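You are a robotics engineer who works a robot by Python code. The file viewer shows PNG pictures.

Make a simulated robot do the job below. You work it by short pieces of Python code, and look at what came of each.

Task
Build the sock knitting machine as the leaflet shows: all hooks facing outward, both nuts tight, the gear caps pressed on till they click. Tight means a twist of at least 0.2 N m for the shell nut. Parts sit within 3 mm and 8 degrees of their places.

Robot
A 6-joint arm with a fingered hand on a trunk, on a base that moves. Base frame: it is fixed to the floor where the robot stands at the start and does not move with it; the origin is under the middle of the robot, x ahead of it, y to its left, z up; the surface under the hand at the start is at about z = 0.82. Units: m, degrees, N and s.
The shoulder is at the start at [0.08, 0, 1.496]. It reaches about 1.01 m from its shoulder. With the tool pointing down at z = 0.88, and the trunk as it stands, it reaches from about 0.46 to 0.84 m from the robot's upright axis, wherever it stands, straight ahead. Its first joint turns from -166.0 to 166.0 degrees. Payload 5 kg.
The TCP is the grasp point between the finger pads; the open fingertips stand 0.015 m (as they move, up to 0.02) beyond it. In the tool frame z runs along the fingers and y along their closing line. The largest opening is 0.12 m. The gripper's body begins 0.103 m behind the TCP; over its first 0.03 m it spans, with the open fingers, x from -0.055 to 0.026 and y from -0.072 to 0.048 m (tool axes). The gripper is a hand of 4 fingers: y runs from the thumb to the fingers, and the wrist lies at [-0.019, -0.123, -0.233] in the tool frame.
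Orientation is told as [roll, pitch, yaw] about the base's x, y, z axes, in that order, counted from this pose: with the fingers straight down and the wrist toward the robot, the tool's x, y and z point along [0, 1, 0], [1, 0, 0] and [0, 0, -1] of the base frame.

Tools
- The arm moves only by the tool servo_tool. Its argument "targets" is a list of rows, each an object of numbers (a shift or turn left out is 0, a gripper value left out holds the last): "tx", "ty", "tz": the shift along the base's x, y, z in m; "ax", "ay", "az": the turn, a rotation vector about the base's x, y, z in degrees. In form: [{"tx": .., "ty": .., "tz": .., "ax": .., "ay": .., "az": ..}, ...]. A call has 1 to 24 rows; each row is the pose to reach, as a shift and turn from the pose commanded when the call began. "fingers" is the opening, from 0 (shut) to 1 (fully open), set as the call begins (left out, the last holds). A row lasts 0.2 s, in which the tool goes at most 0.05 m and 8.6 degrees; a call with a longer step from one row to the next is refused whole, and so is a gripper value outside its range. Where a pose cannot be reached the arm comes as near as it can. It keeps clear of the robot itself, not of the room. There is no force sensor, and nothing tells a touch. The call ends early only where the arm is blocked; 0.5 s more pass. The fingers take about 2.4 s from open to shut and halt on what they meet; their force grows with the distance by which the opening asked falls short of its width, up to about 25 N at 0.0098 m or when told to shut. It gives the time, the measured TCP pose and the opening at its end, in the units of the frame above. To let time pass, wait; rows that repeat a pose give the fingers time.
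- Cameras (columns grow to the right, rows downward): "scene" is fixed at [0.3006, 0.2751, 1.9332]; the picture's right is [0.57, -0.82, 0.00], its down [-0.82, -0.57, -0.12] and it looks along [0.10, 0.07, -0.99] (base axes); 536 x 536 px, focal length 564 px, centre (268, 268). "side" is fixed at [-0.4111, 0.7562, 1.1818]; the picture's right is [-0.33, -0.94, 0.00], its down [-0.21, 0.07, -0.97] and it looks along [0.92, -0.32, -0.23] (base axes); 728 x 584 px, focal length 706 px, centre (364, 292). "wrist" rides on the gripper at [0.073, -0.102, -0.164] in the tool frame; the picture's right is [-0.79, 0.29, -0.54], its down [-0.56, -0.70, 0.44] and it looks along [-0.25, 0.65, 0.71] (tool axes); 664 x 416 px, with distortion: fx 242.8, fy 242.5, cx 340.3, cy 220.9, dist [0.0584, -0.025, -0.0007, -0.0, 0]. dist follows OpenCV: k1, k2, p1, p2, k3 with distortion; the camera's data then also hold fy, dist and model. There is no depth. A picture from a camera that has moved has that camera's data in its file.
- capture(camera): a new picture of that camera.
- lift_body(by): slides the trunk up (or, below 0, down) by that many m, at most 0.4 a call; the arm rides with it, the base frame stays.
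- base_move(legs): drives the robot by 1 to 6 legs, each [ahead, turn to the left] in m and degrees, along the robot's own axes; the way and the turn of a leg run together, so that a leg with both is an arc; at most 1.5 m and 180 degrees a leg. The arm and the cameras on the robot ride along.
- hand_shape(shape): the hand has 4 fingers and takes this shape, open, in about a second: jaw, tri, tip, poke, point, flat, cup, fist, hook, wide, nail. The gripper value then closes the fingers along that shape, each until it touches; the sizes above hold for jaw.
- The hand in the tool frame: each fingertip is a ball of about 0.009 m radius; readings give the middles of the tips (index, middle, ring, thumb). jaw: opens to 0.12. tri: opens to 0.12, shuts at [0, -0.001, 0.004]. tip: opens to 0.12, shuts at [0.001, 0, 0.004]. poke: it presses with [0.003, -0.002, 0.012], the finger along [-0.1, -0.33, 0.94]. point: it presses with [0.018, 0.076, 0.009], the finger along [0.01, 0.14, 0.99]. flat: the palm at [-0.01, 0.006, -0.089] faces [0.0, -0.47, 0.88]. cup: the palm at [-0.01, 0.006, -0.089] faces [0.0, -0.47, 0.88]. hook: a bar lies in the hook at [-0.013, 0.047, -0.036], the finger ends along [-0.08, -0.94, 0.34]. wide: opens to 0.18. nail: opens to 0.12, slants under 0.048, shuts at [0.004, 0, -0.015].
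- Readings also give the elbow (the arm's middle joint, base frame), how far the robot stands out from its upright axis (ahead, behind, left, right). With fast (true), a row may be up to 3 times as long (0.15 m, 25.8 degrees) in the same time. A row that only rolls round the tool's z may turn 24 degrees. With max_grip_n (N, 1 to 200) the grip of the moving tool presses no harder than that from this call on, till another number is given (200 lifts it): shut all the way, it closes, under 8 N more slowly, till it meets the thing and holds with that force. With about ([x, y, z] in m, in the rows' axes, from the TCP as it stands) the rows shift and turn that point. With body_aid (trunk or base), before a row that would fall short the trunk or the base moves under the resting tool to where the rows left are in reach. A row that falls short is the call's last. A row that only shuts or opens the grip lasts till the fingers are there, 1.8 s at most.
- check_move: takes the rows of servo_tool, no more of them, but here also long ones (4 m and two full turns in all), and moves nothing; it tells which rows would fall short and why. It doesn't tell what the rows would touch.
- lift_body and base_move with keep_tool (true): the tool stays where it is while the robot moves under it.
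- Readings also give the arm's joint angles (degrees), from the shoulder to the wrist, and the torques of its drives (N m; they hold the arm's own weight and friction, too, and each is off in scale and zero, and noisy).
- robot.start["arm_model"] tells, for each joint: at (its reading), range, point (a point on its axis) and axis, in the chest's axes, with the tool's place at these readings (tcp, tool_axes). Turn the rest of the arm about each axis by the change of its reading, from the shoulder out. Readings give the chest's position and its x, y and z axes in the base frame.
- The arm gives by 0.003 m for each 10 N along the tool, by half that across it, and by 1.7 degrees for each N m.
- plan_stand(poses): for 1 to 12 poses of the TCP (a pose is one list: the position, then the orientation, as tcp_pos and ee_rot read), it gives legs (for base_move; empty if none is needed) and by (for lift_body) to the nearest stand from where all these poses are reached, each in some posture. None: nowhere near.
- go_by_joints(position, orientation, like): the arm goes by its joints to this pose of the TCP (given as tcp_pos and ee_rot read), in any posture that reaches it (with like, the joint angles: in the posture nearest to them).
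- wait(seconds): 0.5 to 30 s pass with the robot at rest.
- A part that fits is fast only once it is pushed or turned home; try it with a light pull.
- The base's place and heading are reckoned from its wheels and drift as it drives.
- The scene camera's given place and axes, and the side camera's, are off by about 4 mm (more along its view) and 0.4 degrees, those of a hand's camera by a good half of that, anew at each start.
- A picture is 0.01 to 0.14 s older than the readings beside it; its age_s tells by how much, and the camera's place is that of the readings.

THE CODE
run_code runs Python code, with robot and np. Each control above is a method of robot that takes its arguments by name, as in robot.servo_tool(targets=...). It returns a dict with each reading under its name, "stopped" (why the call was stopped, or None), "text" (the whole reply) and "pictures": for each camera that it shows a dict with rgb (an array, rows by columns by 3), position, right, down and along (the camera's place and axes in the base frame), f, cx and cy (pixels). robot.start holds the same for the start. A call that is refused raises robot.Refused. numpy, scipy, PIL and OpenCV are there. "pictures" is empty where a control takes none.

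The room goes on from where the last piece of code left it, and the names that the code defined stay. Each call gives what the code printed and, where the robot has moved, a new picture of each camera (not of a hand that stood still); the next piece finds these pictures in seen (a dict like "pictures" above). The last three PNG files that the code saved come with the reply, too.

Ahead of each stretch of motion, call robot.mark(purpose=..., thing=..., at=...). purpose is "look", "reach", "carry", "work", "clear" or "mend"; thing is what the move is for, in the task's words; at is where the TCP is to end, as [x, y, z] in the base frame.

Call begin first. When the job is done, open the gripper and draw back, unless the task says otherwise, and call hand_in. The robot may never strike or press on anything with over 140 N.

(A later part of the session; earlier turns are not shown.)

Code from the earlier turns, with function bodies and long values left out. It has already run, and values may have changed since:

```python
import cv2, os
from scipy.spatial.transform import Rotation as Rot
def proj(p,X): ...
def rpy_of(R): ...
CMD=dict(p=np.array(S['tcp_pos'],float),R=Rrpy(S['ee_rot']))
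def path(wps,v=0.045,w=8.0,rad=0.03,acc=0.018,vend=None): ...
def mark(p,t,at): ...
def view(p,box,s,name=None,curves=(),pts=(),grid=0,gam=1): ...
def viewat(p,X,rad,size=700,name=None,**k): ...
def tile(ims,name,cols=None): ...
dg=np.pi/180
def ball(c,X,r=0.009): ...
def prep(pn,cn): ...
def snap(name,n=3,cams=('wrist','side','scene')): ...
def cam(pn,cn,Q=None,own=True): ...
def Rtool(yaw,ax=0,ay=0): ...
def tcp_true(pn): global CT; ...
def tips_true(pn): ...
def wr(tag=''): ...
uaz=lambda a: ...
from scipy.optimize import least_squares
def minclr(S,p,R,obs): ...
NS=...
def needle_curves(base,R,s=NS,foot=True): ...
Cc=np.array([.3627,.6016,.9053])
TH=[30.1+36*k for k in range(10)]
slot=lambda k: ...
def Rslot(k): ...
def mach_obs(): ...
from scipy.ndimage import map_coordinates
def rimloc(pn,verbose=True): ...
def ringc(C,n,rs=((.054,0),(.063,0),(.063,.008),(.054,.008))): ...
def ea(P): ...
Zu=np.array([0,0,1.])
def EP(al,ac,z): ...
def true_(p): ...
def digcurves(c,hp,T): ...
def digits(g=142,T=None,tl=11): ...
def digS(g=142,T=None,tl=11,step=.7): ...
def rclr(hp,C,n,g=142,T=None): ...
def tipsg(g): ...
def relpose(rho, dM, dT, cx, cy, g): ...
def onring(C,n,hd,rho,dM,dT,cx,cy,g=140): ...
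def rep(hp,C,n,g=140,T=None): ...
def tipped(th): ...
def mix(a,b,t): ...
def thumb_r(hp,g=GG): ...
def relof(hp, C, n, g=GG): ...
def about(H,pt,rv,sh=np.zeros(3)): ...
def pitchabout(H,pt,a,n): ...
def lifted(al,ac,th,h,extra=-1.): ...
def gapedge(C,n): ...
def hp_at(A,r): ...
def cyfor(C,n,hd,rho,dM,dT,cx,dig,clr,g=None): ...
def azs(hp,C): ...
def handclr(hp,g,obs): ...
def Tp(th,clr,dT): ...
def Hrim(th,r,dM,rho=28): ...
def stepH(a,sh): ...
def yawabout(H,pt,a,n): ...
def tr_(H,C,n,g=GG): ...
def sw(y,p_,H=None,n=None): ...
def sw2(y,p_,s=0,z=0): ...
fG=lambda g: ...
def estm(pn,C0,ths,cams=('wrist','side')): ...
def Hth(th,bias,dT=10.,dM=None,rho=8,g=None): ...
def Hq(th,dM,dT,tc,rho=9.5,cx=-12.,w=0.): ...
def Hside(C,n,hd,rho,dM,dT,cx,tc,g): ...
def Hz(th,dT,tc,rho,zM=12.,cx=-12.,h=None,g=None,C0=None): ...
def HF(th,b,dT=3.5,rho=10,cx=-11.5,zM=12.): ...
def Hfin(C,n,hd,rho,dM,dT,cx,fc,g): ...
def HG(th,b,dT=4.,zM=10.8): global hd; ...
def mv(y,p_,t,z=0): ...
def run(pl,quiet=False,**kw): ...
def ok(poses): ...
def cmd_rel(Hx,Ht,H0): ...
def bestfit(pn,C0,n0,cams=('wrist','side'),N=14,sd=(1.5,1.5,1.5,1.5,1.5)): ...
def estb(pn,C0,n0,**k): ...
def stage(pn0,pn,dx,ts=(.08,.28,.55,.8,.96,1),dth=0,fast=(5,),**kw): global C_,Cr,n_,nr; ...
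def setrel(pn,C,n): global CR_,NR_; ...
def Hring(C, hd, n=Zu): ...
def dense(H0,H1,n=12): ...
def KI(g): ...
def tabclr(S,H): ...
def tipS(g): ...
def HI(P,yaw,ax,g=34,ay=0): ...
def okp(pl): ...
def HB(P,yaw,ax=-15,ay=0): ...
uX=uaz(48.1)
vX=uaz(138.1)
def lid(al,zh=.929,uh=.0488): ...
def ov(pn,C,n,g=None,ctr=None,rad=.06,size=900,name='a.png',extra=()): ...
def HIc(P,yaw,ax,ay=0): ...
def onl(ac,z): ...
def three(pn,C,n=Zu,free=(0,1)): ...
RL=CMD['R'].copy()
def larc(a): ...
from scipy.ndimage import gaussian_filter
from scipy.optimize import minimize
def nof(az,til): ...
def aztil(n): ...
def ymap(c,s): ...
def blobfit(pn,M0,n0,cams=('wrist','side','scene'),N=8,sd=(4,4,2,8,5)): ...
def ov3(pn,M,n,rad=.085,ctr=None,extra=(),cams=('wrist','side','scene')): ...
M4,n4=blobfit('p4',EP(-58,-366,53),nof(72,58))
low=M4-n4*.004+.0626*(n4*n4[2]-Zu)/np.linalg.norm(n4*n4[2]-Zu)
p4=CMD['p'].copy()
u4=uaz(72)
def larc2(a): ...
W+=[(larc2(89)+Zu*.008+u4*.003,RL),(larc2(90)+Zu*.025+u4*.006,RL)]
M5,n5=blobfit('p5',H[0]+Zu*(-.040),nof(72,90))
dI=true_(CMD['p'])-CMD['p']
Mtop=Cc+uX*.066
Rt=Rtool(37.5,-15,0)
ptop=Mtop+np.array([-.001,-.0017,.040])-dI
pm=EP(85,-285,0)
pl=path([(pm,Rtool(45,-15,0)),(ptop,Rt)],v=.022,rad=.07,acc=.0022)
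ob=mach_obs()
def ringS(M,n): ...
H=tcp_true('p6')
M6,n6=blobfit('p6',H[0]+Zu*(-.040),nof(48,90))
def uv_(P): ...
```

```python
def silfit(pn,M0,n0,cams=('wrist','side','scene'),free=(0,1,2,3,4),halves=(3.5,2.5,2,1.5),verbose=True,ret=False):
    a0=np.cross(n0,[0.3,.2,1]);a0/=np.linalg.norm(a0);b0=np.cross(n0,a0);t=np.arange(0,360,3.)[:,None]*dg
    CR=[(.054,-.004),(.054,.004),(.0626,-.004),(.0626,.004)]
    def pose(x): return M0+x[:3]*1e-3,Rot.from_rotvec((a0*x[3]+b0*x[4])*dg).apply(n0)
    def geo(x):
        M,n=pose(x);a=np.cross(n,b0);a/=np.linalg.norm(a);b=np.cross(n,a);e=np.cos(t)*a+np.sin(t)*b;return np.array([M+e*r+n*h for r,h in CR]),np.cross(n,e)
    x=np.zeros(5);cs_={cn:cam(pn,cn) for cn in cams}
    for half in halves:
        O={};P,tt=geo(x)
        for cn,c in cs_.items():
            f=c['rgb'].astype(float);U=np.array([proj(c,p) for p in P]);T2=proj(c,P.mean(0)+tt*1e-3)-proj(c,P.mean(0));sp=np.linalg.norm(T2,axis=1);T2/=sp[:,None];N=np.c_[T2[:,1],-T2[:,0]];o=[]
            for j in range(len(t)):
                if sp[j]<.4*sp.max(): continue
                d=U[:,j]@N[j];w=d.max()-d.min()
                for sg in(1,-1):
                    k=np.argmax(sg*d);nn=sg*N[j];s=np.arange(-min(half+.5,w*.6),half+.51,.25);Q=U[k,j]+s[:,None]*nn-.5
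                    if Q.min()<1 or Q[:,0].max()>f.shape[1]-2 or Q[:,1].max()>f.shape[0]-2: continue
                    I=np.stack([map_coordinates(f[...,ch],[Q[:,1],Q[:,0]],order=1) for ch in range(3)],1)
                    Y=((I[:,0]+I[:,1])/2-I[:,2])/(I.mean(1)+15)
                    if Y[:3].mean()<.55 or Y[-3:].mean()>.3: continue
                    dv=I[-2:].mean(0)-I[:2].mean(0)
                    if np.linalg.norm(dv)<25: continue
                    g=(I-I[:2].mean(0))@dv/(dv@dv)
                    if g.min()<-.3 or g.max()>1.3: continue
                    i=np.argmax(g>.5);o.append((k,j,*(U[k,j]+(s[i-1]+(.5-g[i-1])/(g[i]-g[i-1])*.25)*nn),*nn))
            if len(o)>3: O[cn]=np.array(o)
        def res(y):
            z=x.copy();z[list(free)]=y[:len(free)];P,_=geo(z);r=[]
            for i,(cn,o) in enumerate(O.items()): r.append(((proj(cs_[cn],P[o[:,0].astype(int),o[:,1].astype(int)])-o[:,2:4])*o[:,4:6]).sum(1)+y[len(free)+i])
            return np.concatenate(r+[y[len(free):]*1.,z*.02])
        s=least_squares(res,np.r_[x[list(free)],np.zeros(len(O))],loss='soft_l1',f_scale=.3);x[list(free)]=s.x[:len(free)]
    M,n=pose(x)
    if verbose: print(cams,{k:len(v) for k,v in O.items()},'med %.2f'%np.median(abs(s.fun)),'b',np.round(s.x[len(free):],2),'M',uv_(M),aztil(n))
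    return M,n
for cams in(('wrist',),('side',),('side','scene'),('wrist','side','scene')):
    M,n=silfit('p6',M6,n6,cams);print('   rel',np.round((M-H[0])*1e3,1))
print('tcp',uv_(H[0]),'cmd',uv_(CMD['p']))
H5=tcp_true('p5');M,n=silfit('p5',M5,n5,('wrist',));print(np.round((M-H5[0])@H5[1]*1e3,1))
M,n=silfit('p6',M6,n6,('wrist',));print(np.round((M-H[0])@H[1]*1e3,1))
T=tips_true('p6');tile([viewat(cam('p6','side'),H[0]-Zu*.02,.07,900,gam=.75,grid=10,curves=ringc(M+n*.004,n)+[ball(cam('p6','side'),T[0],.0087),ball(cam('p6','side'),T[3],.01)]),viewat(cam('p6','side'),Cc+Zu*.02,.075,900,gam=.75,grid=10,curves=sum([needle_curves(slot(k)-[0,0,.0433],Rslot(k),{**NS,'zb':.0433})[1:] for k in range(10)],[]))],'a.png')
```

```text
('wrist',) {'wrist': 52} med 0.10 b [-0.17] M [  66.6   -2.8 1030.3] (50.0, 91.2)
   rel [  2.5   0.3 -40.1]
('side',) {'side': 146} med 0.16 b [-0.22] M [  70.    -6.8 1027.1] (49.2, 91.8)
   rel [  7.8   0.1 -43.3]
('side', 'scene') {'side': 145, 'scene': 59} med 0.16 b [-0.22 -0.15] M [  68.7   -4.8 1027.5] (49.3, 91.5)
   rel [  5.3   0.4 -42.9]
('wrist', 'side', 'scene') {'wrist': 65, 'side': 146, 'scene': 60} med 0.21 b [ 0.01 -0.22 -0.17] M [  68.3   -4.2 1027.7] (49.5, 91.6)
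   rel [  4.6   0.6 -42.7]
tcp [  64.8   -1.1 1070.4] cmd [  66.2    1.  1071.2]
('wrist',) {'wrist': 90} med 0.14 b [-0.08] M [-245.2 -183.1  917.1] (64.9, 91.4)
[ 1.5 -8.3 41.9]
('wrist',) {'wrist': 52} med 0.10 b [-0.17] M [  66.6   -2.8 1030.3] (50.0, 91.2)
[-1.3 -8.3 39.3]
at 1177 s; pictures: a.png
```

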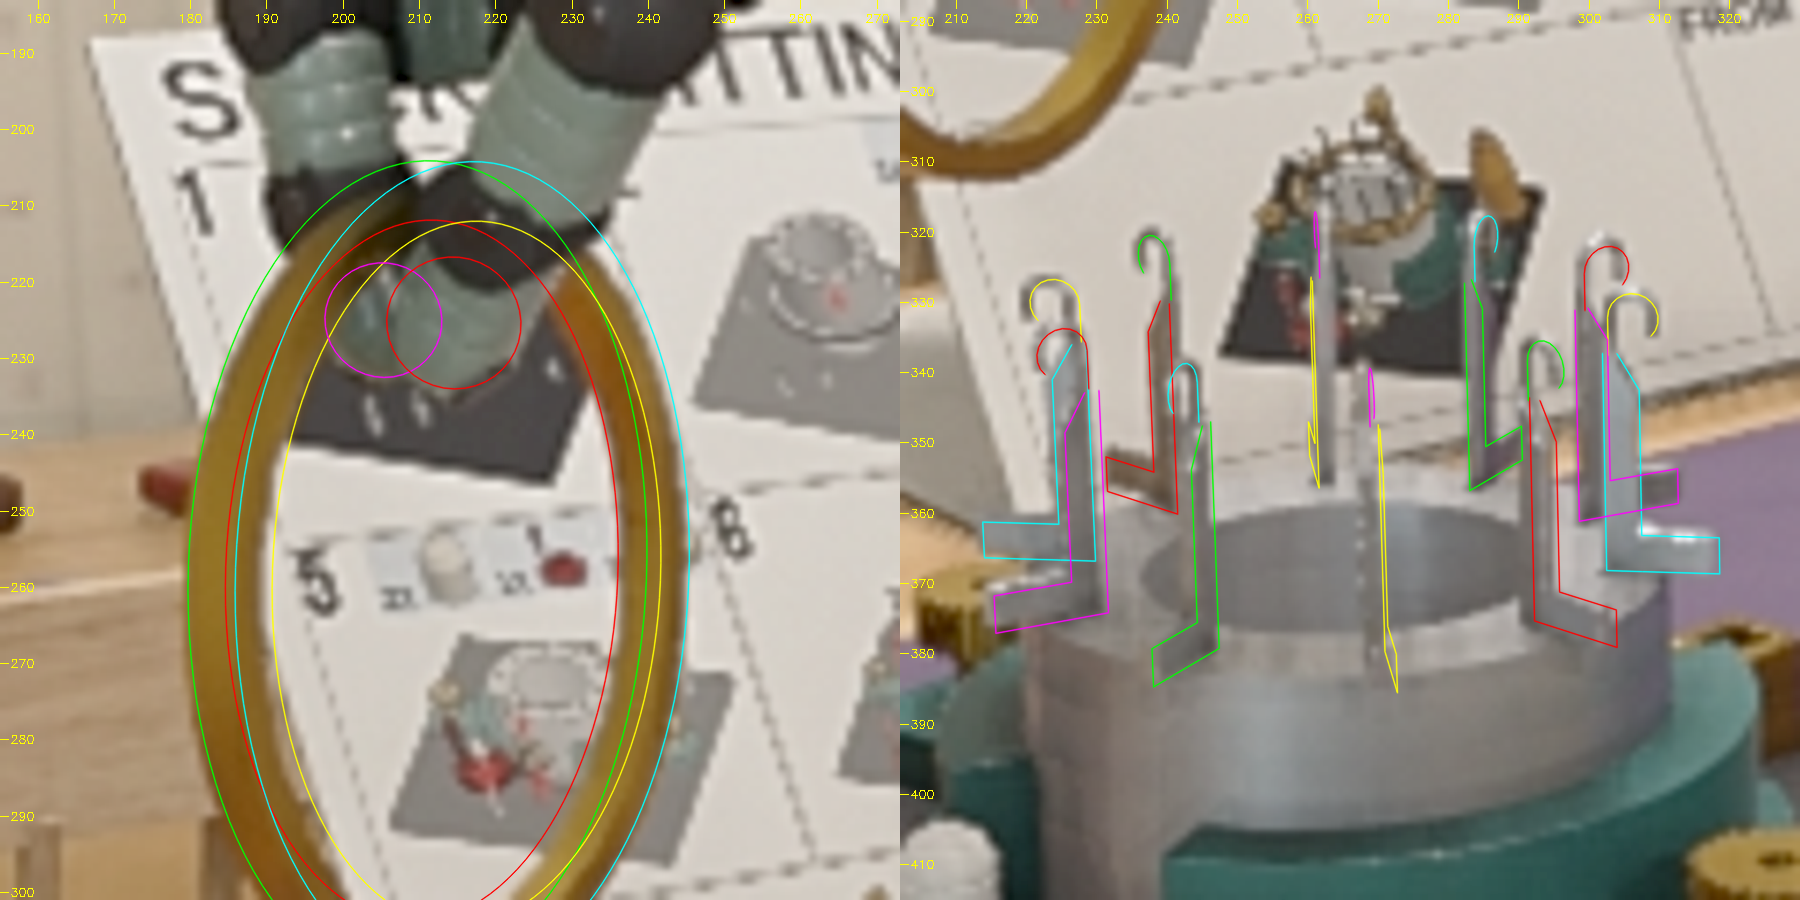

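```python
def PU(a,b,z): P=Cc+uX*a*1e-3+vX*b*1e-3;P[2]=z*1e-3;return P
oB=np.array([-3.2,4.8,-15.2])
def Bof(al,zh=929.,v=0):
    a=al*dg;uh=47+1.8*np.cos(a);return np.array([uh-112.3*np.cos(a)+4*np.sin(a),v,zh+112.3*np.sin(a)+4*np.cos(a)])
def Mof(al,zh=929.,v=0):
    a=al*dg;uh=47+1.8*np.cos(a);return PU(uh-54*np.cos(a)+4*np.sin(a),v,zh+54*np.sin(a)+4*np.cos(a)),nof(48.1,al)
def cB(B): return PU(*(B+oB))
W=[(cB(np.array([65,0,1062.])),Rt),(cB(np.array([62,0,1042.5])),Rt)]+[(cB(Bof(a)),Rt) for a in(90,85,80,75,70,66)]
pl=path(W,v=.007,rad=.005,acc=.0015);print(len(pl),okp(pl))
mark('carry','brass ring',W[-1][0])
run(pl);wr()
def ndS(k):
    u_=uaz(TH[k]);b=slot(k).copy();b[2]=.9053-.0433;t=np.linspace(np.pi,-.25*np.pi,24)
    hk=np.c_[NS['ustem']+NS['rh']*(1+np.cos(t)),NS['zh']+NS['rh']*np.sin(t),0*t+.0012]
    zs=np.arange(.0496,.0748,.001);bl=np.c_[0*zs+.0016,zs,0*zs+.0014];zs=np.arange(.0748,.081,.001);tp=np.c_[np.interp(zs,[.0748,.081],[.0016,-.0018]),zs,0*zs+.0014]
    A=np.vstack([hk,bl,tp]);return np.c_[b+A[:,:1]*u_+A[:,1:2]*Zu,A[:,2]]
def rdist(M,n,S):
    d=S[:,:3]-M;h=d@n;r=np.linalg.norm(d-h[:,None]*n,axis=1);a=np.abs(r-.0583)-.0043;b=np.abs(h)-.004
    return (np.hypot(np.maximum(a,0),np.maximum(b,0))+np.minimum(np.maximum(a,b),0)-S[:,3])*1e3
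def state(pn,M0,n0,rad=.085):
    snap(pn,3);rimloc(pn);H=tcp_true(pn)
    M,n=silfit(pn,M0,n0,('wrist','side','scene'),halves=(5,3.5,2.5,2,1.5),verbose=False)
    for cams in(('wrist',),('side','scene')): silfit(pn,M,n,cams)
    M,n=silfit(pn,M,n);e=-(uX-n*(n@uX));e/=np.linalg.norm(e)
    print('hinge',uv_(M-e*.054-n*.004),'B',uv_(M+e*.0583),'cmd-B',np.round(uv_(CMD['p'])-uv_(M+e*.0583),1),'tcp',uv_(H[0]))
    print('needle clr',[(int(round((TH[k]-48.1+180)%360-180)),round(float(rdist(M,n,ndS(k)).min()),1)) for k in range(10)])
    ov3(pn,M,n,rad=rad);return M,n
M7,n7=state('p7',*Mof(66))
```

```text
16 ok
t 1180.8 tcp [0.3619, 0.6065, 1.0179] [-0.1, -15.0, 37.5] err mm [ 1.1 -0.2 -0.1] deg [-0.08 -0.06 -0.03] w 0.002 stop None
   q [-31.9, 4.4, 0.0, 124.5, -9.6, -77.5, 9.4] tq [-0.27, 14.35, 0.8, 11.33, -0.2, 1.78, 0.21] chest [-0.0789, 0.1866, 1.4311]
 t 1180.8 yaw 38 F [ 0.4 -0.5 -2.4] Tz -0.30 w 0.002 [[3.1, 10.1, 2.6], [-1.8, 0.2, 1.4]] err [-0.8  0.7  0.3]
rim 97 [-0.23  0.    0.08] 0.09 true-cmd [ 0.  -1.3 -0.6]
('wrist',) {'wrist': 39} med 0.12 b [0.1] M [ 37.5  -0.4 969.8] (48.7, 67.1)
('side', 'scene') {'side': 109, 'scene': 13} med 0.12 b [-0.12 -0.04] M [ 29.9   1.8 979.8] (50.4, 66.4)
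('wrist', 'side', 'scene') {'wrist': 52, 'side': 110, 'scene': 10} med 0.10 b [-0.01 -0.11 -0.02] M [ 29.1   3.  979.9] (50.4, 66.6)
hinge [ 47.   -1.8 929. ] B [   5.9    8.1 1033.1] cmd-B [ -3.4  -3.3 -15.1] tcp [   1.5    3.9 1017.4]
needle clr [(-18, -0.4), (18, -0.7), (54, 5.7), (90, 30.5), (126, 58.3), (162, 81.7), (-162, 82.5), (-126, 60.6), (-90, 33.9), (-54, 6.6)]
at 1181 s; pictures: scene, wrist, side, a.png
```

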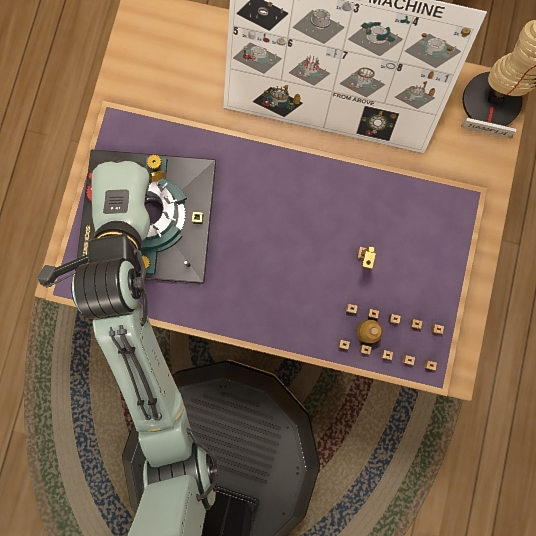

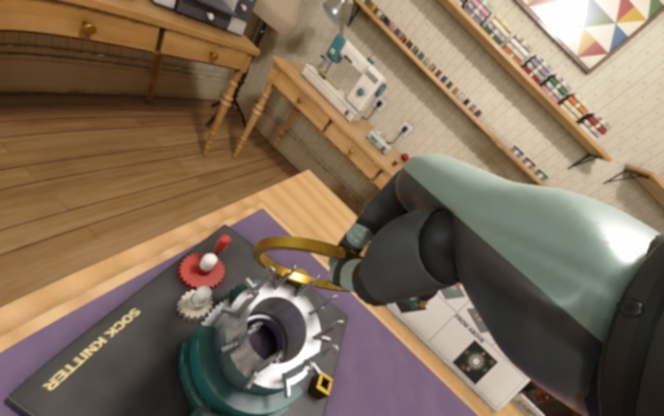

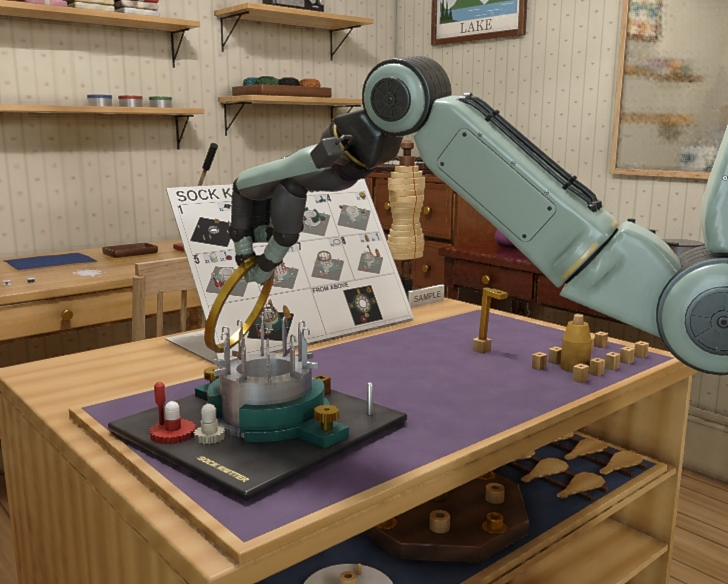

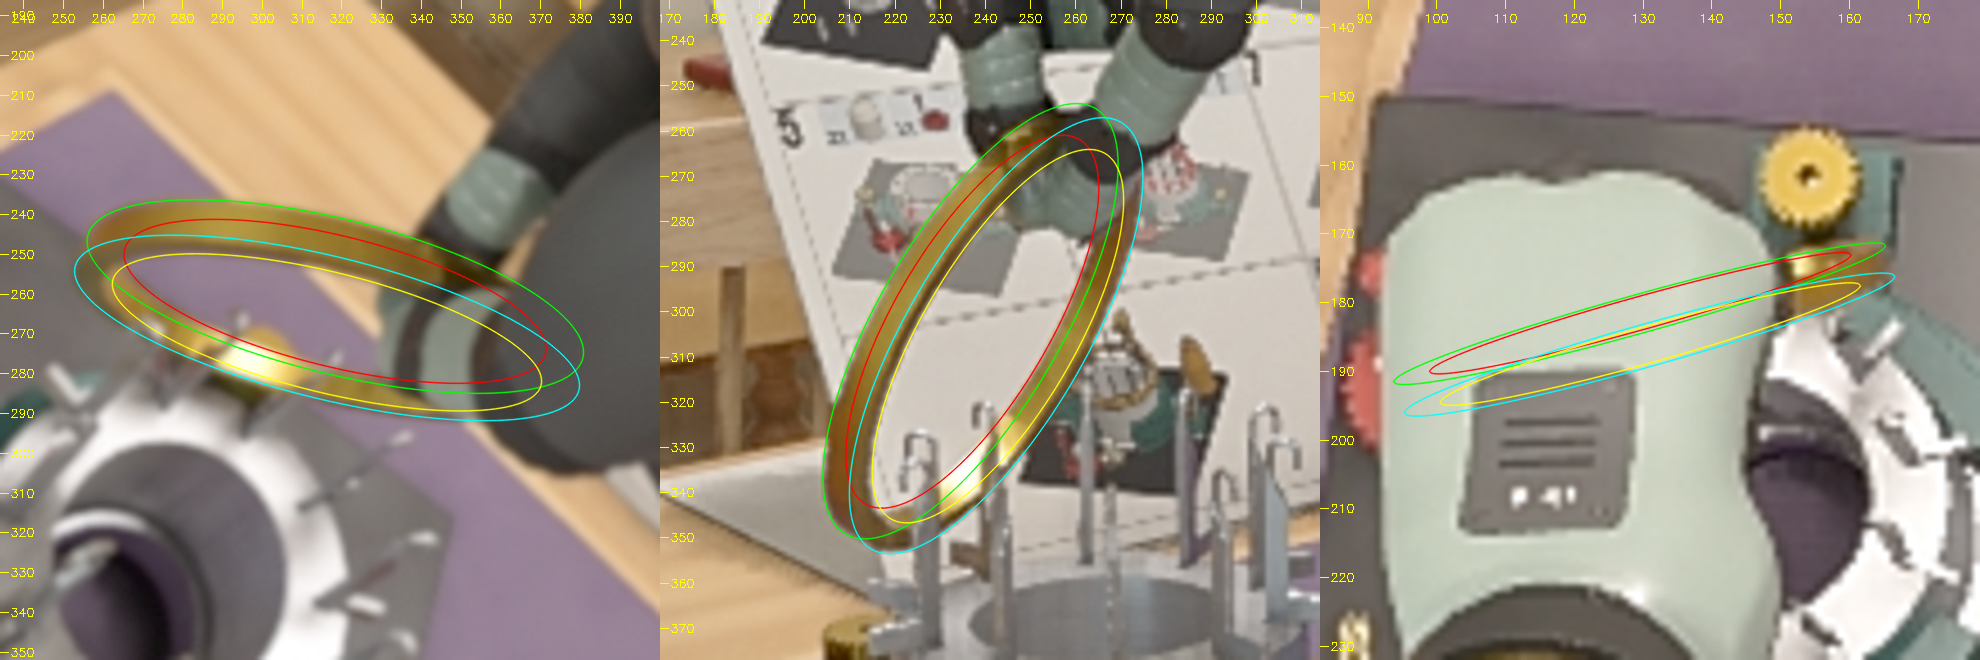

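```python
order=sorted(range(10),key=lambda k:abs((TH[k]-48.1+180)%360-180));NDS=[ndS(k) for k in range(10)]
for zh in(921,924,927,930,933,936):
    o=[]
    for k in order[::2]:
        d=[(rdist(*Mof(a,zh),NDS[k]).min(),a) for a in np.arange(70,3,-1.)];m=min(d);o.append((round(m[0],1),int(m[1])))
    print(zh,o)
```

```text
921 [(np.float64(0.0), 15), (np.float64(1.8), 4), (np.float64(0.1), 30), (np.float64(0.3), 20), (np.float64(1.2), 16)]
924 [(np.float64(0.0), 15), (np.float64(1.8), 4), (np.float64(0.2), 27), (np.float64(0.9), 18), (np.float64(2.0), 15)]
927 [(np.float64(0.0), 15), (np.float64(1.8), 4), (np.float64(0.2), 17), (np.float64(1.4), 16), (np.float64(2.7), 13)]
930 [(np.float64(0.0), 15), (np.float64(0.9), 25), (np.float64(0.2), 14), (np.float64(1.8), 14), (np.float64(3.3), 11)]
933 [(np.float64(0.0), 15), (np.float64(-0.3), 19), (np.float64(0.1), 10), (np.float64(2.2), 11), (np.float64(3.8), 10)]
936 [(np.float64(0.0), 15), (np.float64(-1.4), 12), (np.float64(0.0), 6), (np.float64(2.5), 9), (np.float64(4.2), 8)]
at 1181 s; pictures: none, as the robot has not moved
```

```python
oB=np.array([-3.4,2.4,-15.1])
W=[(cB(Bof(a,zh=np.interp(a,[38,66],[928,929]),v=np.interp(a,[50,66],[0,2.4]))),Rt) for a in(62,58,54,50,46,42,38)]
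pl=path(W,v=.006,rad=.004,acc=.0015);print(len(pl),okp(pl))
mark('carry','brass ring',W[-1][0])
run(pl);wr()
def state(pn,M0,n0,rad=.085):
    snap(pn,3);rimloc(pn);H=tcp_true(pn)
    M,n=silfit(pn,M0,n0,('wrist','side','scene'),halves=(5,3.5,2.5,2,1.5),verbose=False)
    for cams in(('wrist',),('side','scene'),('wrist','scene')): silfit(pn,M,n,cams)
    M,n=silfit(pn,M,n);e=np.cross(n,vX);e/=np.linalg.norm(e)
    print('hinge',uv_(M-e*.054-n*.004),'B',uv_(M+e*.0583),'cmd-B',np.round(uv_(CMD['p'])-uv_(M+e*.0583),1),'tcp',uv_(H[0]),'roll %.1f'%(n@vX/dg))
    print('needle clr',[(int(round((TH[k]-48.1+180)%360-180)),round(float(rdist(M,n,ndS(k)).min()),1)) for k in range(10)])
    ov3(pn,M,n,rad=rad);return M,n
M8,n8=state('p8',*Mof(38,928))
```

```text
10 ok
t 1183.2 tcp [0.3354, 0.573, 0.985] [-0.1, -15.1, 37.5] err mm [ 1.9  0.3 -0.2] deg [-0.02 -0.14 -0.03] w 0.002 stop None
   q [-31.5, -3.9, 0.0, 127.5, -9.5, -72.4, 10.0] tq [-0.86, 9.99, 0.97, 12.06, -0.34, 1.62, 0.21] chest [-0.0789, 0.1866, 1.4311]
 t 1183.2 yaw 38 F [ 0.4 -2.  -3.4] Tz -0.33 w 0.002 [[3.1, 10.1, 2.6], [-1.8, 0.2, 1.4]] err [-0.9  1.6  0.6]
rim 95 [-0.46  0.34 -0.5 ] 0.08 true-cmd [ 0.8 -1.7 -0.3]
('wrist',) {'wrist': 19} med 0.12 b [0.15] M [ -2.5  18.1 968.4] (51.3, 41.8)
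('side', 'scene') {'side': 71, 'scene': 90} med 0.24 b [-0.    0.07] M [  8.5   1.3 961.4] (52.6, 40.6)
('wrist', 'scene') {'wrist': 19, 'scene': 95} med 0.33 b [0.31 0.21] M [ 10.1   2.  957.6] (51.1, 41.4)
('wrist', 'side', 'scene') {'wrist': 40, 'side': 65, 'scene': 81} med 0.26 b [0.08 0.01 0.3 ] M [  9.4   2.2 959.5] (52.0, 41.4)
hinge [ 47.3   2.1 920.8] B [-34.3   2.2 998. ] cmd-B [ -6.7   0.2 -12.8] tcp [-41.7   0.7 984.9] roll 2.6
needle clr [(-18, -0.7), (18, -0.8), (54, 4.6), (90, 5.6), (126, 24.0), (162, 37.4), (-162, 38.5), (-126, 26.8), (-90, 8.2), (-54, 2.2)]
at 1183 s; pictures: scene, wrist, side, a.png
```

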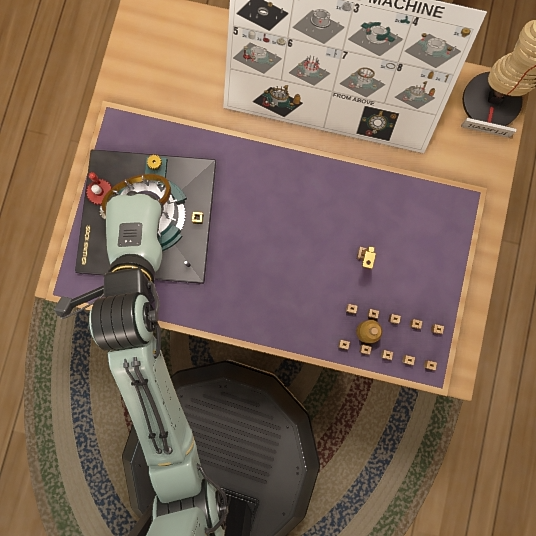

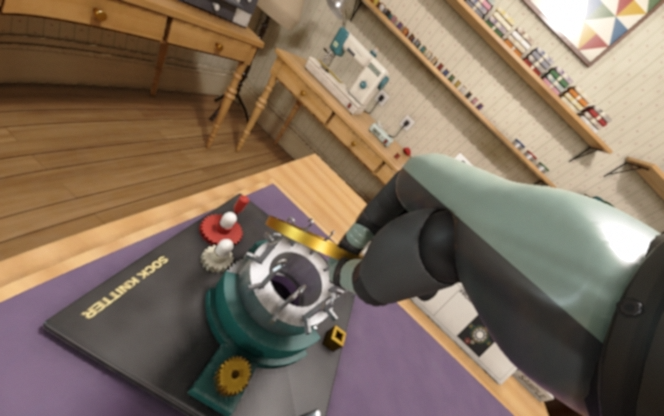

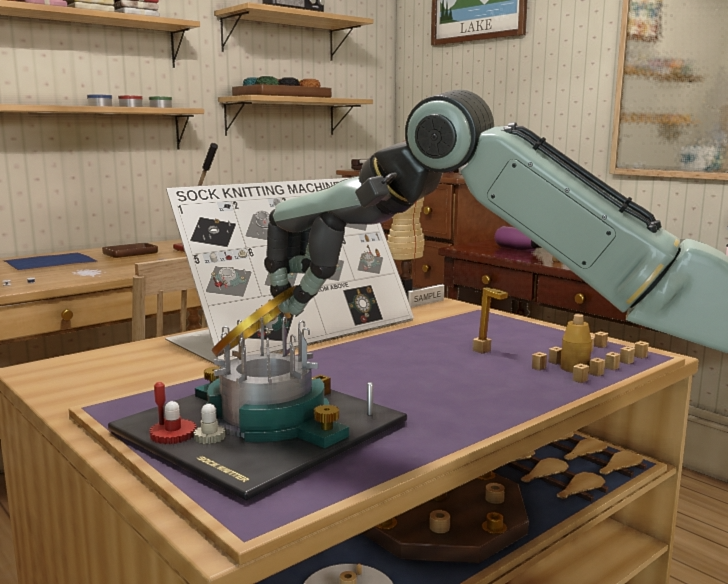

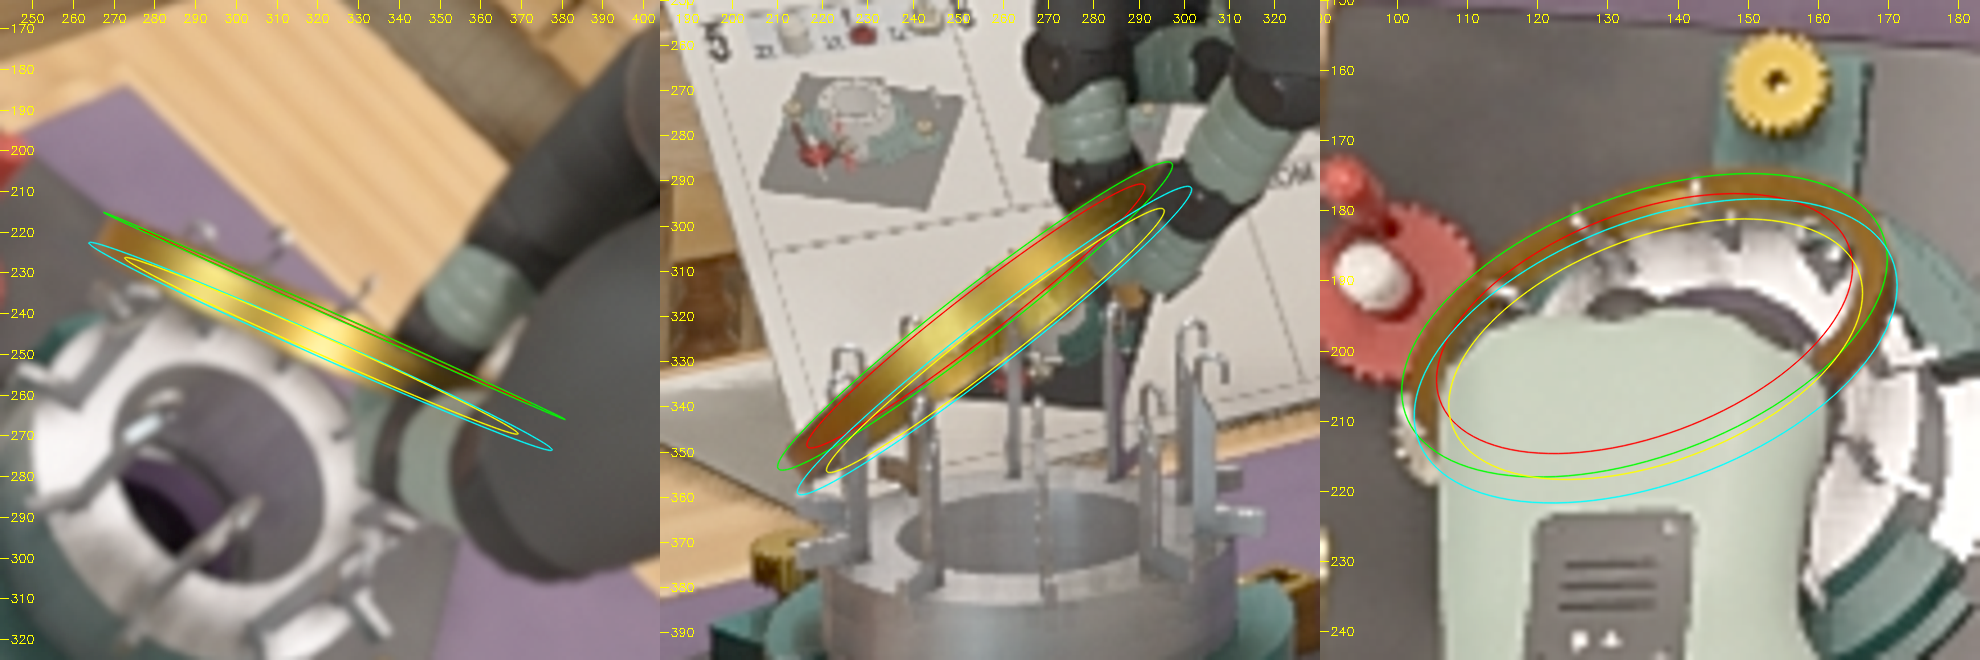

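```python
def hull_cost(pn,M,n,cn,O):
    c=cam(pn,cn);U=proj(c,np.vstack(ringc(M+n*.004,n,rs=((.0626,0),(.0626,.008)))));return U
ims=[]
for cn,box,s in(('side',(200,275,320,385),8),('wrist',(250,195,370,305),8)):
    c=cam('p8',cn);ims.append(view(c,box,s,gam=.75,grid=10))
for cn,box,s in(('side',(200,275,320,385),8),('wrist',(250,195,370,305),8)):
    c=cam('p8',cn);ims.append(view(c,box,s,gam=.75,grid=10,curves=ringc(M8+n8*.004,n8,rs=((.0626,0),(.0626,.008)))+sum([needle_curves(slot(k)-[0,0,.0433],Rslot(k),{**NS,'zb':.0433})[2:] for k in range(10)],[])))
tile(ims,'a.png',2)
```

```text
at 1183 s; pictures: a.png
```

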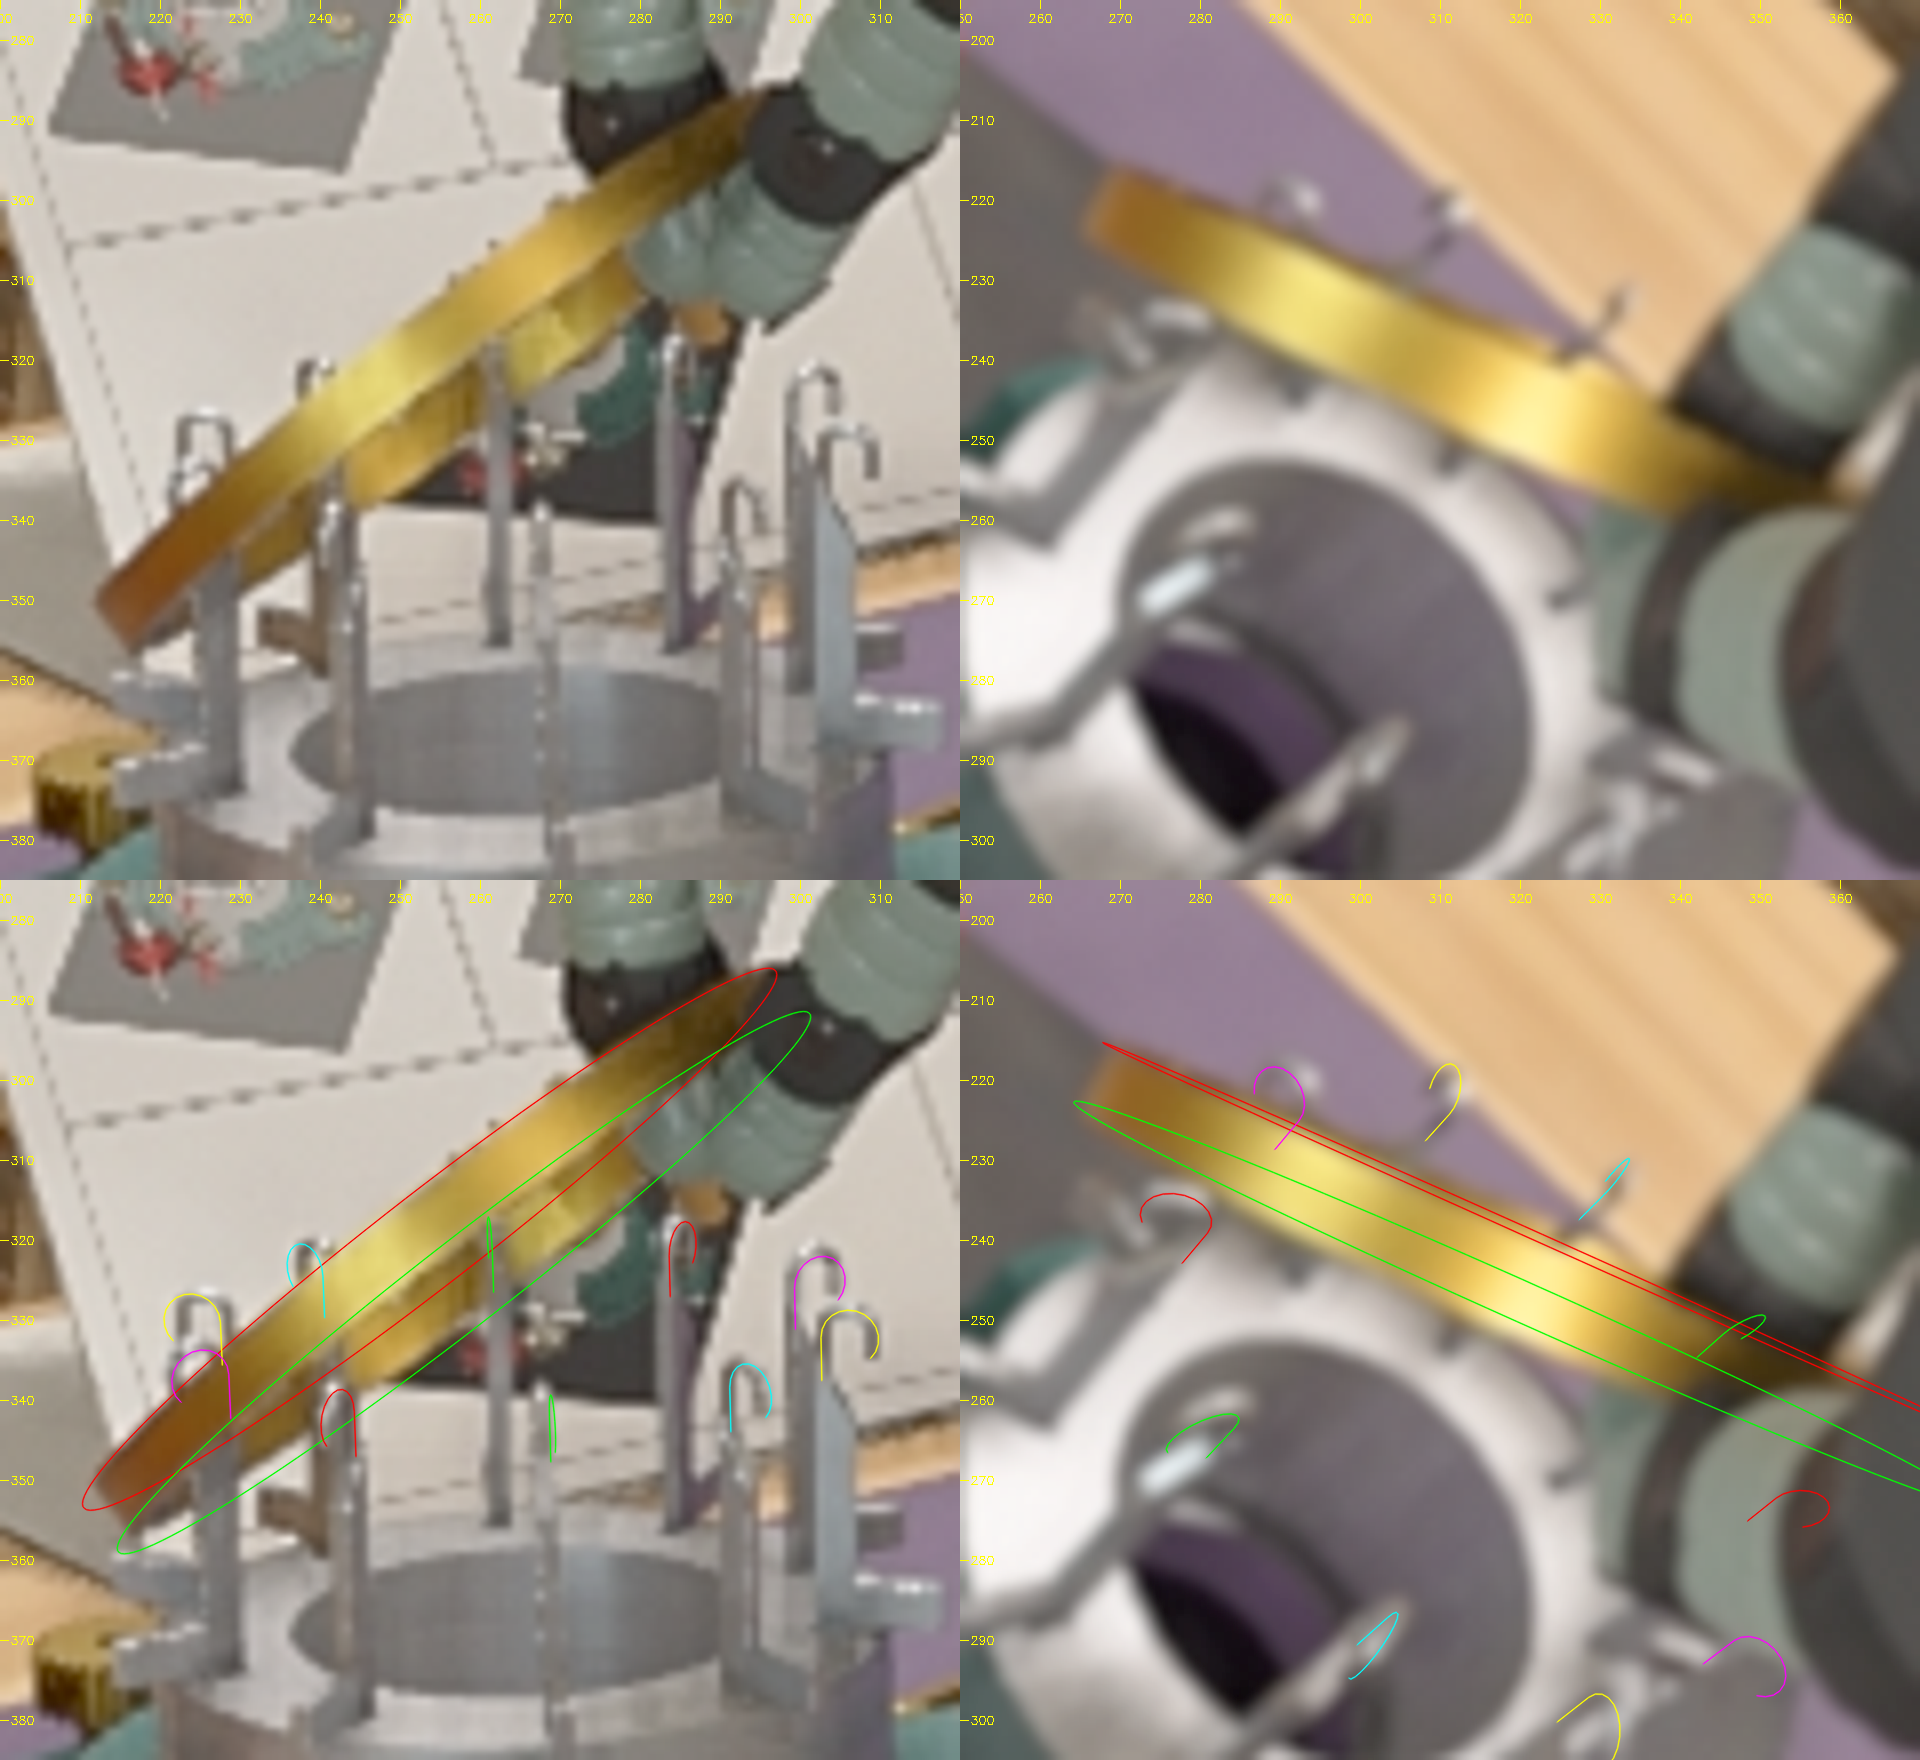

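```python
from scipy.spatial import ConvexHull
def silfit(pn,M0,n0,cams=('wrist','side','scene'),free=(0,1,2,3,4),halves=(3.5,2.5,2,1.5),verbose=True,show_=False):
    a0=np.cross(n0,[0.3,.2,1]);a0/=np.linalg.norm(a0);b0=np.cross(n0,a0);t=np.arange(0,360,3.)[:,None]*dg;NT=len(t)
    CR=[(.054,-.004),(.054,.004),(.0626,-.004),(.0626,.004)]
    def pose(x): return M0+x[:3]*1e-3,Rot.from_rotvec((a0*x[3]+b0*x[4])*dg).apply(n0)
    def geo(x):
        M,n=pose(x);a=np.cross(n,b0);a/=np.linalg.norm(a);b=np.cross(n,a);e=np.cos(t)*a+np.sin(t)*b;return np.vstack([M+e*r+n*h for r,h in CR]),np.cross(n,e)
    x=np.zeros(5);cs_={cn:cam(pn,cn) for cn in cams}
    for half in halves:
        O={};P,tt=geo(x)
        for cn,c in cs_.items():
            f=c['rgb'].astype(float);U=proj(c,P);cand=[];hv=ConvexHull(U).vertices;ctr=U.mean(0)
            for i1,i2 in zip(hv,np.roll(hv,-1)):
                d=U[i2]-U[i1];L=np.linalg.norm(d)
                if L<.4: continue
                nn=np.array([d[1],-d[0]])/L;nn*=np.sign(nn@(U[i1]-ctr))
                for w in((.5,) if L<4.5 or abs(i1-i2)<5 else np.linspace(.25,.75,7)): cand.append((i1,i2,w,nn,3.))
            # hole: points of the two inner circles that lie inside both
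            cA,cB_=U[:NT].astype(np.float32),U[NT:2*NT].astype(np.float32)
            for k,oth in((0,cB_),(1,cA)):
                cc=U[k*NT:(k+1)*NT].mean(0)
                for j in range(NT):
                    i1=k*NT+j;i2=k*NT+(j+1)%NT
                    if cv2.pointPolygonTest(oth,tuple(map(float,U[i1])),True)<1.5: continue
                    d=U[i2]-U[i1];nn=np.array([d[1],-d[0]])/np.linalg.norm(d);nn*=np.sign(nn@(cc-U[i1]))
                    q=U[i1]+nn*(half+1.5)
                    if min(cv2.pointPolygonTest(cA,tuple(map(float,q)),True),cv2.pointPolygonTest(cB_,tuple(map(float,q)),True))<1: continue
                    cand.append((i1,i2,.5,nn,2.5))
            o=[]
            for i1,i2,w,nn,inn in cand:
                u0=U[i1]*(1-w)+U[i2]*w;s=np.arange(-min(half+.5,inn if half<3 else half),half+.51,.25);Q=u0+s[:,None]*nn-.5
                if Q.min()<1 or Q[:,0].max()>f.shape[1]-2 or Q[:,1].max()>f.shape[0]-2: continue
                I=np.stack([map_coordinates(f[...,ch],[Q[:,1],Q[:,0]],order=1) for ch in range(3)],1)
                Y=((I[:,0]+I[:,1])/2-I[:,2])/(I.mean(1)+15)
                if Y[:3].mean()<.45 or Y[-3:].mean()>.3: continue
                dv=I[-2:].mean(0)-I[:2].mean(0)
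                if np.linalg.norm(dv)<25: continue
                g=(I-I[:2].mean(0))@dv/(dv@dv)
                if g.min()<-.3 or g.max()>1.3: continue
                i=np.argmax(g>.5);o.append((i1,i2,w,*(u0+(s[i-1]+(.5-g[i-1])/(g[i]-g[i-1])*.25)*nn),*nn))
            if len(o)>3: O[cn]=np.array(o)
        def res(y):
            z=x.copy();z[list(free)]=y[:len(free)];P,_=geo(z);r=[]
            for i,(cn,o) in enumerate(O.items()): r.append(((proj(cs_[cn],P[o[:,0].astype(int)]*(1-o[:,2:3])+P[o[:,1].astype(int)]*o[:,2:3])-o[:,3:5])*o[:,5:7]).sum(1)*(.5 if cn=='scene' else 1)+y[len(free)+i])
            return np.concatenate(r+[y[len(free):]*1.,z*.02])
        s=least_squares(res,np.r_[x[list(free)],np.zeros(len(O))],loss='soft_l1',f_scale=.4);x[list(free)]=s.x[:len(free)]
    M,n=pose(x)
    if verbose: print(cams,{k:len(v) for k,v in O.items()},'med %.2f'%np.median(abs(s.fun)),'b',np.round(s.x[len(free):],2),'M',uv_(M),'tilt %.1f roll %.1f'%(np.degrees(np.arctan2(n@uX,n[2])),n@vX/dg))
    return M,n
e8=np.cross(n8,vX)
def state(pn,M0,n0,rad=.085,new=True):
    if new: snap(pn,3);rimloc(pn)
    H=tcp_true(pn)
    M,n=silfit(pn,M0,n0,('wrist','side','scene'),halves=(5,3.5,2.5,2,1.5),verbose=False)
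    for cams in(('wrist','side'),('side','scene'),('wrist','scene')): silfit(pn,M,n,cams)
    M,n=silfit(pn,M,n);e=np.cross(n,vX);e/=np.linalg.norm(e)
    print('hinge',uv_(M-e*.054-n*.004),'B',uv_(M+e*.0583),'cmd-B',np.round(uv_(CMD['p'])-uv_(M+e*.0583),1),'tcp',uv_(H[0]))
    print('needle clr',[(int(round((TH[k]-48.1+180)%360-180)),round(float(rdist(M,n,ndS(k)).min()),1)) for k in range(10)])
    ov3(pn,M,n,rad=rad);return M,n
M8,n8=state('p8',M8+e8*.003,n8,new=False)
```

```text
('wrist', 'side') {'wrist': 69, 'side': 65} med 0.18 b [-0.06  0.31] M [  6.4   2.1 962.5] tilt 40.2 roll 3.0
('side', 'scene') {'side': 69, 'scene': 90} med 0.18 b [0.11 0.08] M [  7.7   1.2 962. ] tilt 40.5 roll 3.1
('wrist', 'scene') {'wrist': 55, 'scene': 87} med 0.23 b [0.23 0.08] M [  9.3   0.9 958.3] tilt 41.0 roll 1.8
('wrist', 'side', 'scene') {'wrist': 71, 'side': 65, 'scene': 68} med 0.20 b [0.02 0.31 0.2 ] M [  6.7   1.8 962.3] tilt 40.3 roll 3.1
hinge [ 45.4   1.5 924.4] B [ -37.7    1.8 1000. ] cmd-B [ -3.3   0.6 -14.8] tcp [-41.7   0.7 984.9]
needle clr [(-18, -2.2), (18, -2.2), (54, 2.4), (90, 5.2), (126, 24.0), (162, 38.0), (-162, 39.6), (-126, 27.8), (-90, 9.1), (-54, 0.6)]
at 1183 s; pictures: a.png
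```

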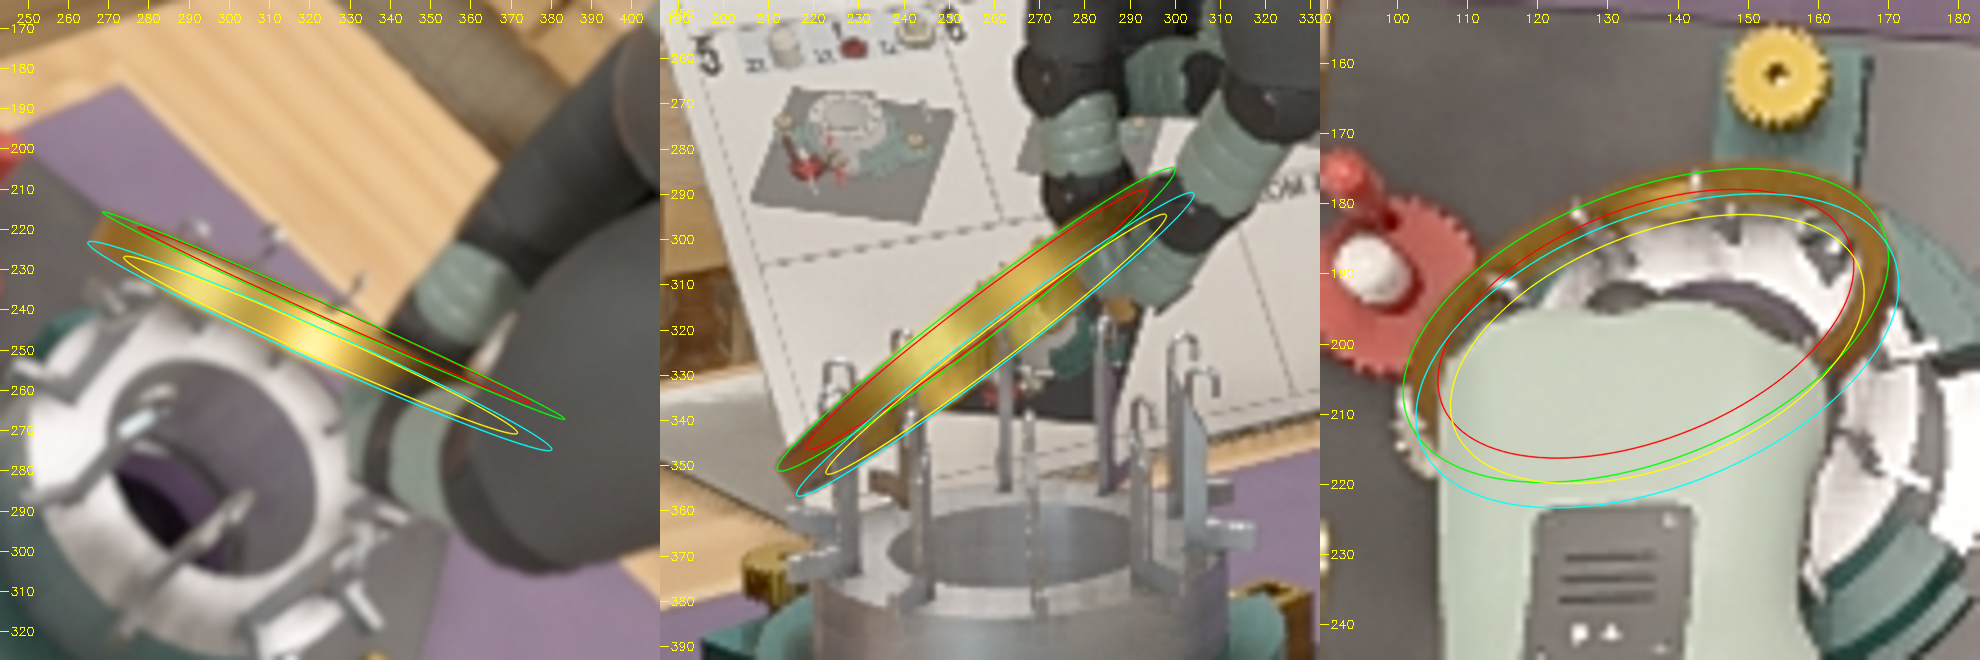

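```python
oB=np.array([-3.3,-1.2,-14.8])
def Bof(al,zh=925.,v=0):
    a=al*dg;uh=44.1+1.8*np.cos(a);return np.array([uh-112.3*np.cos(a)+4*np.sin(a),v,zh+112.3*np.sin(a)+4*np.cos(a)])
def Mof(al,zh=925.,v=0):
    a=al*dg;uh=44.1+1.8*np.cos(a);return PU(uh-54*np.cos(a)+4*np.sin(a),v,zh+54*np.sin(a)+4*np.cos(a)),nof(48.1,al)
oB[1]=.3
W=[(cB(Bof(a,v=np.interp(a,[35,40],[0,2]))),Rt) for a in(37,34,31,28,25,21)]
pl=path(W,v=.004,rad=.003,acc=.0012);print(len(pl),okp(pl),np.round(uv_(CMD['p'])),[uv_(w[0]).tolist() for w in W])
def hclr(p,R,g=14):
    S=tipS(g);o=[]
    for s in S:
        X=p+dI+s[:,:3]@R.T;o.append(round(min((np.linalg.norm(X[:,None]-N[None,:,:3],axis=2)-s[:,3:4]-N[:,3]).min() for N in NDS)*1e3,1))
    return o
print(hclr(*pl[-1]))
mark('carry','brass ring',W[-1][0])
run(pl);wr()
M9,n9=state('p9',*Mof(22))
```

```text
10 ok [-41.   2. 985.] [[-45.0, 1.1, 981.0], [-48.6, 0.3, 976.3], [-51.9, 0.3, 971.5], [-54.9, 0.3, 966.5], [-57.7, 0.3, 961.3], [-60.9, 0.3, 954.2]]
[np.float64(5.4), np.float64(13.9), np.float64(26.7), np.float64(43.3)]
t 1185.5 tcp [0.3223, 0.5558, 0.9541] [-0.1, -15.1, 37.4] err mm [ 0.5 -0.7 -0.1] deg [-0.02 -0.14 -0.13] w 0.002 stop None
   q [-31.2, -8.6, 0.0, 126.6, -9.6, -66.8, 10.7] tq [-0.37, 8.48, 0.69, 11.64, -0.27, 1.6, 0.13] chest [-0.0789, 0.1866, 1.4311]
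 t 1185.5 yaw 37 F [ 0.1 -0.6 -1.1] Tz -0.22 w 0.002 [[3.1, 10.1, 2.6], [-1.8, 0.2, 1.4]] err [-0.8 -0.   0.1]
rim 80 [-0.35  1.09  1.91] 0.17 true-cmd [ 2.  -0.6 -1.7]
('wrist', 'side') {'wrist': 95, 'side': 56} med 0.13 b [-0.04  0.07] M [ -3.    0.4 947.3] tilt 22.5 roll 3.4
('side', 'scene') {'side': 58, 'scene': 103} med 0.17 b [-0.01 -0.  ] M [ -2.   -0.3 947. ] tilt 22.1 roll 3.6
('wrist', 'scene') {'wrist': 94, 'scene': 102} med 0.12 b [ 0.03 -0.02] M [ -0.7  -0.1 945.6] tilt 22.4 roll 3.6
('wrist', 'side', 'scene') {'wrist': 95, 'side': 59, 'scene': 102} med 0.17 b [ 0.04 -0.1   0.01] M [ -2.1   0.  946.8] tilt 22.4 roll 3.7
hinge [ 46.4  -0.2 922.5] B [-56.    0.  968.9] cmd-B [ -4.9   0.3 -14.7] tcp [-60.1  -1.6 952.5]
needle clr [(-18, -1.6), (18, -2.1), (54, 0.2), (90, 1.0), (126, 1.7), (162, 7.8), (-162, 9.6), (-126, 4.5), (-90, 0.0), (-54, 1.8)]
at 1186 s; pictures: scene, wrist, side, a.png
```

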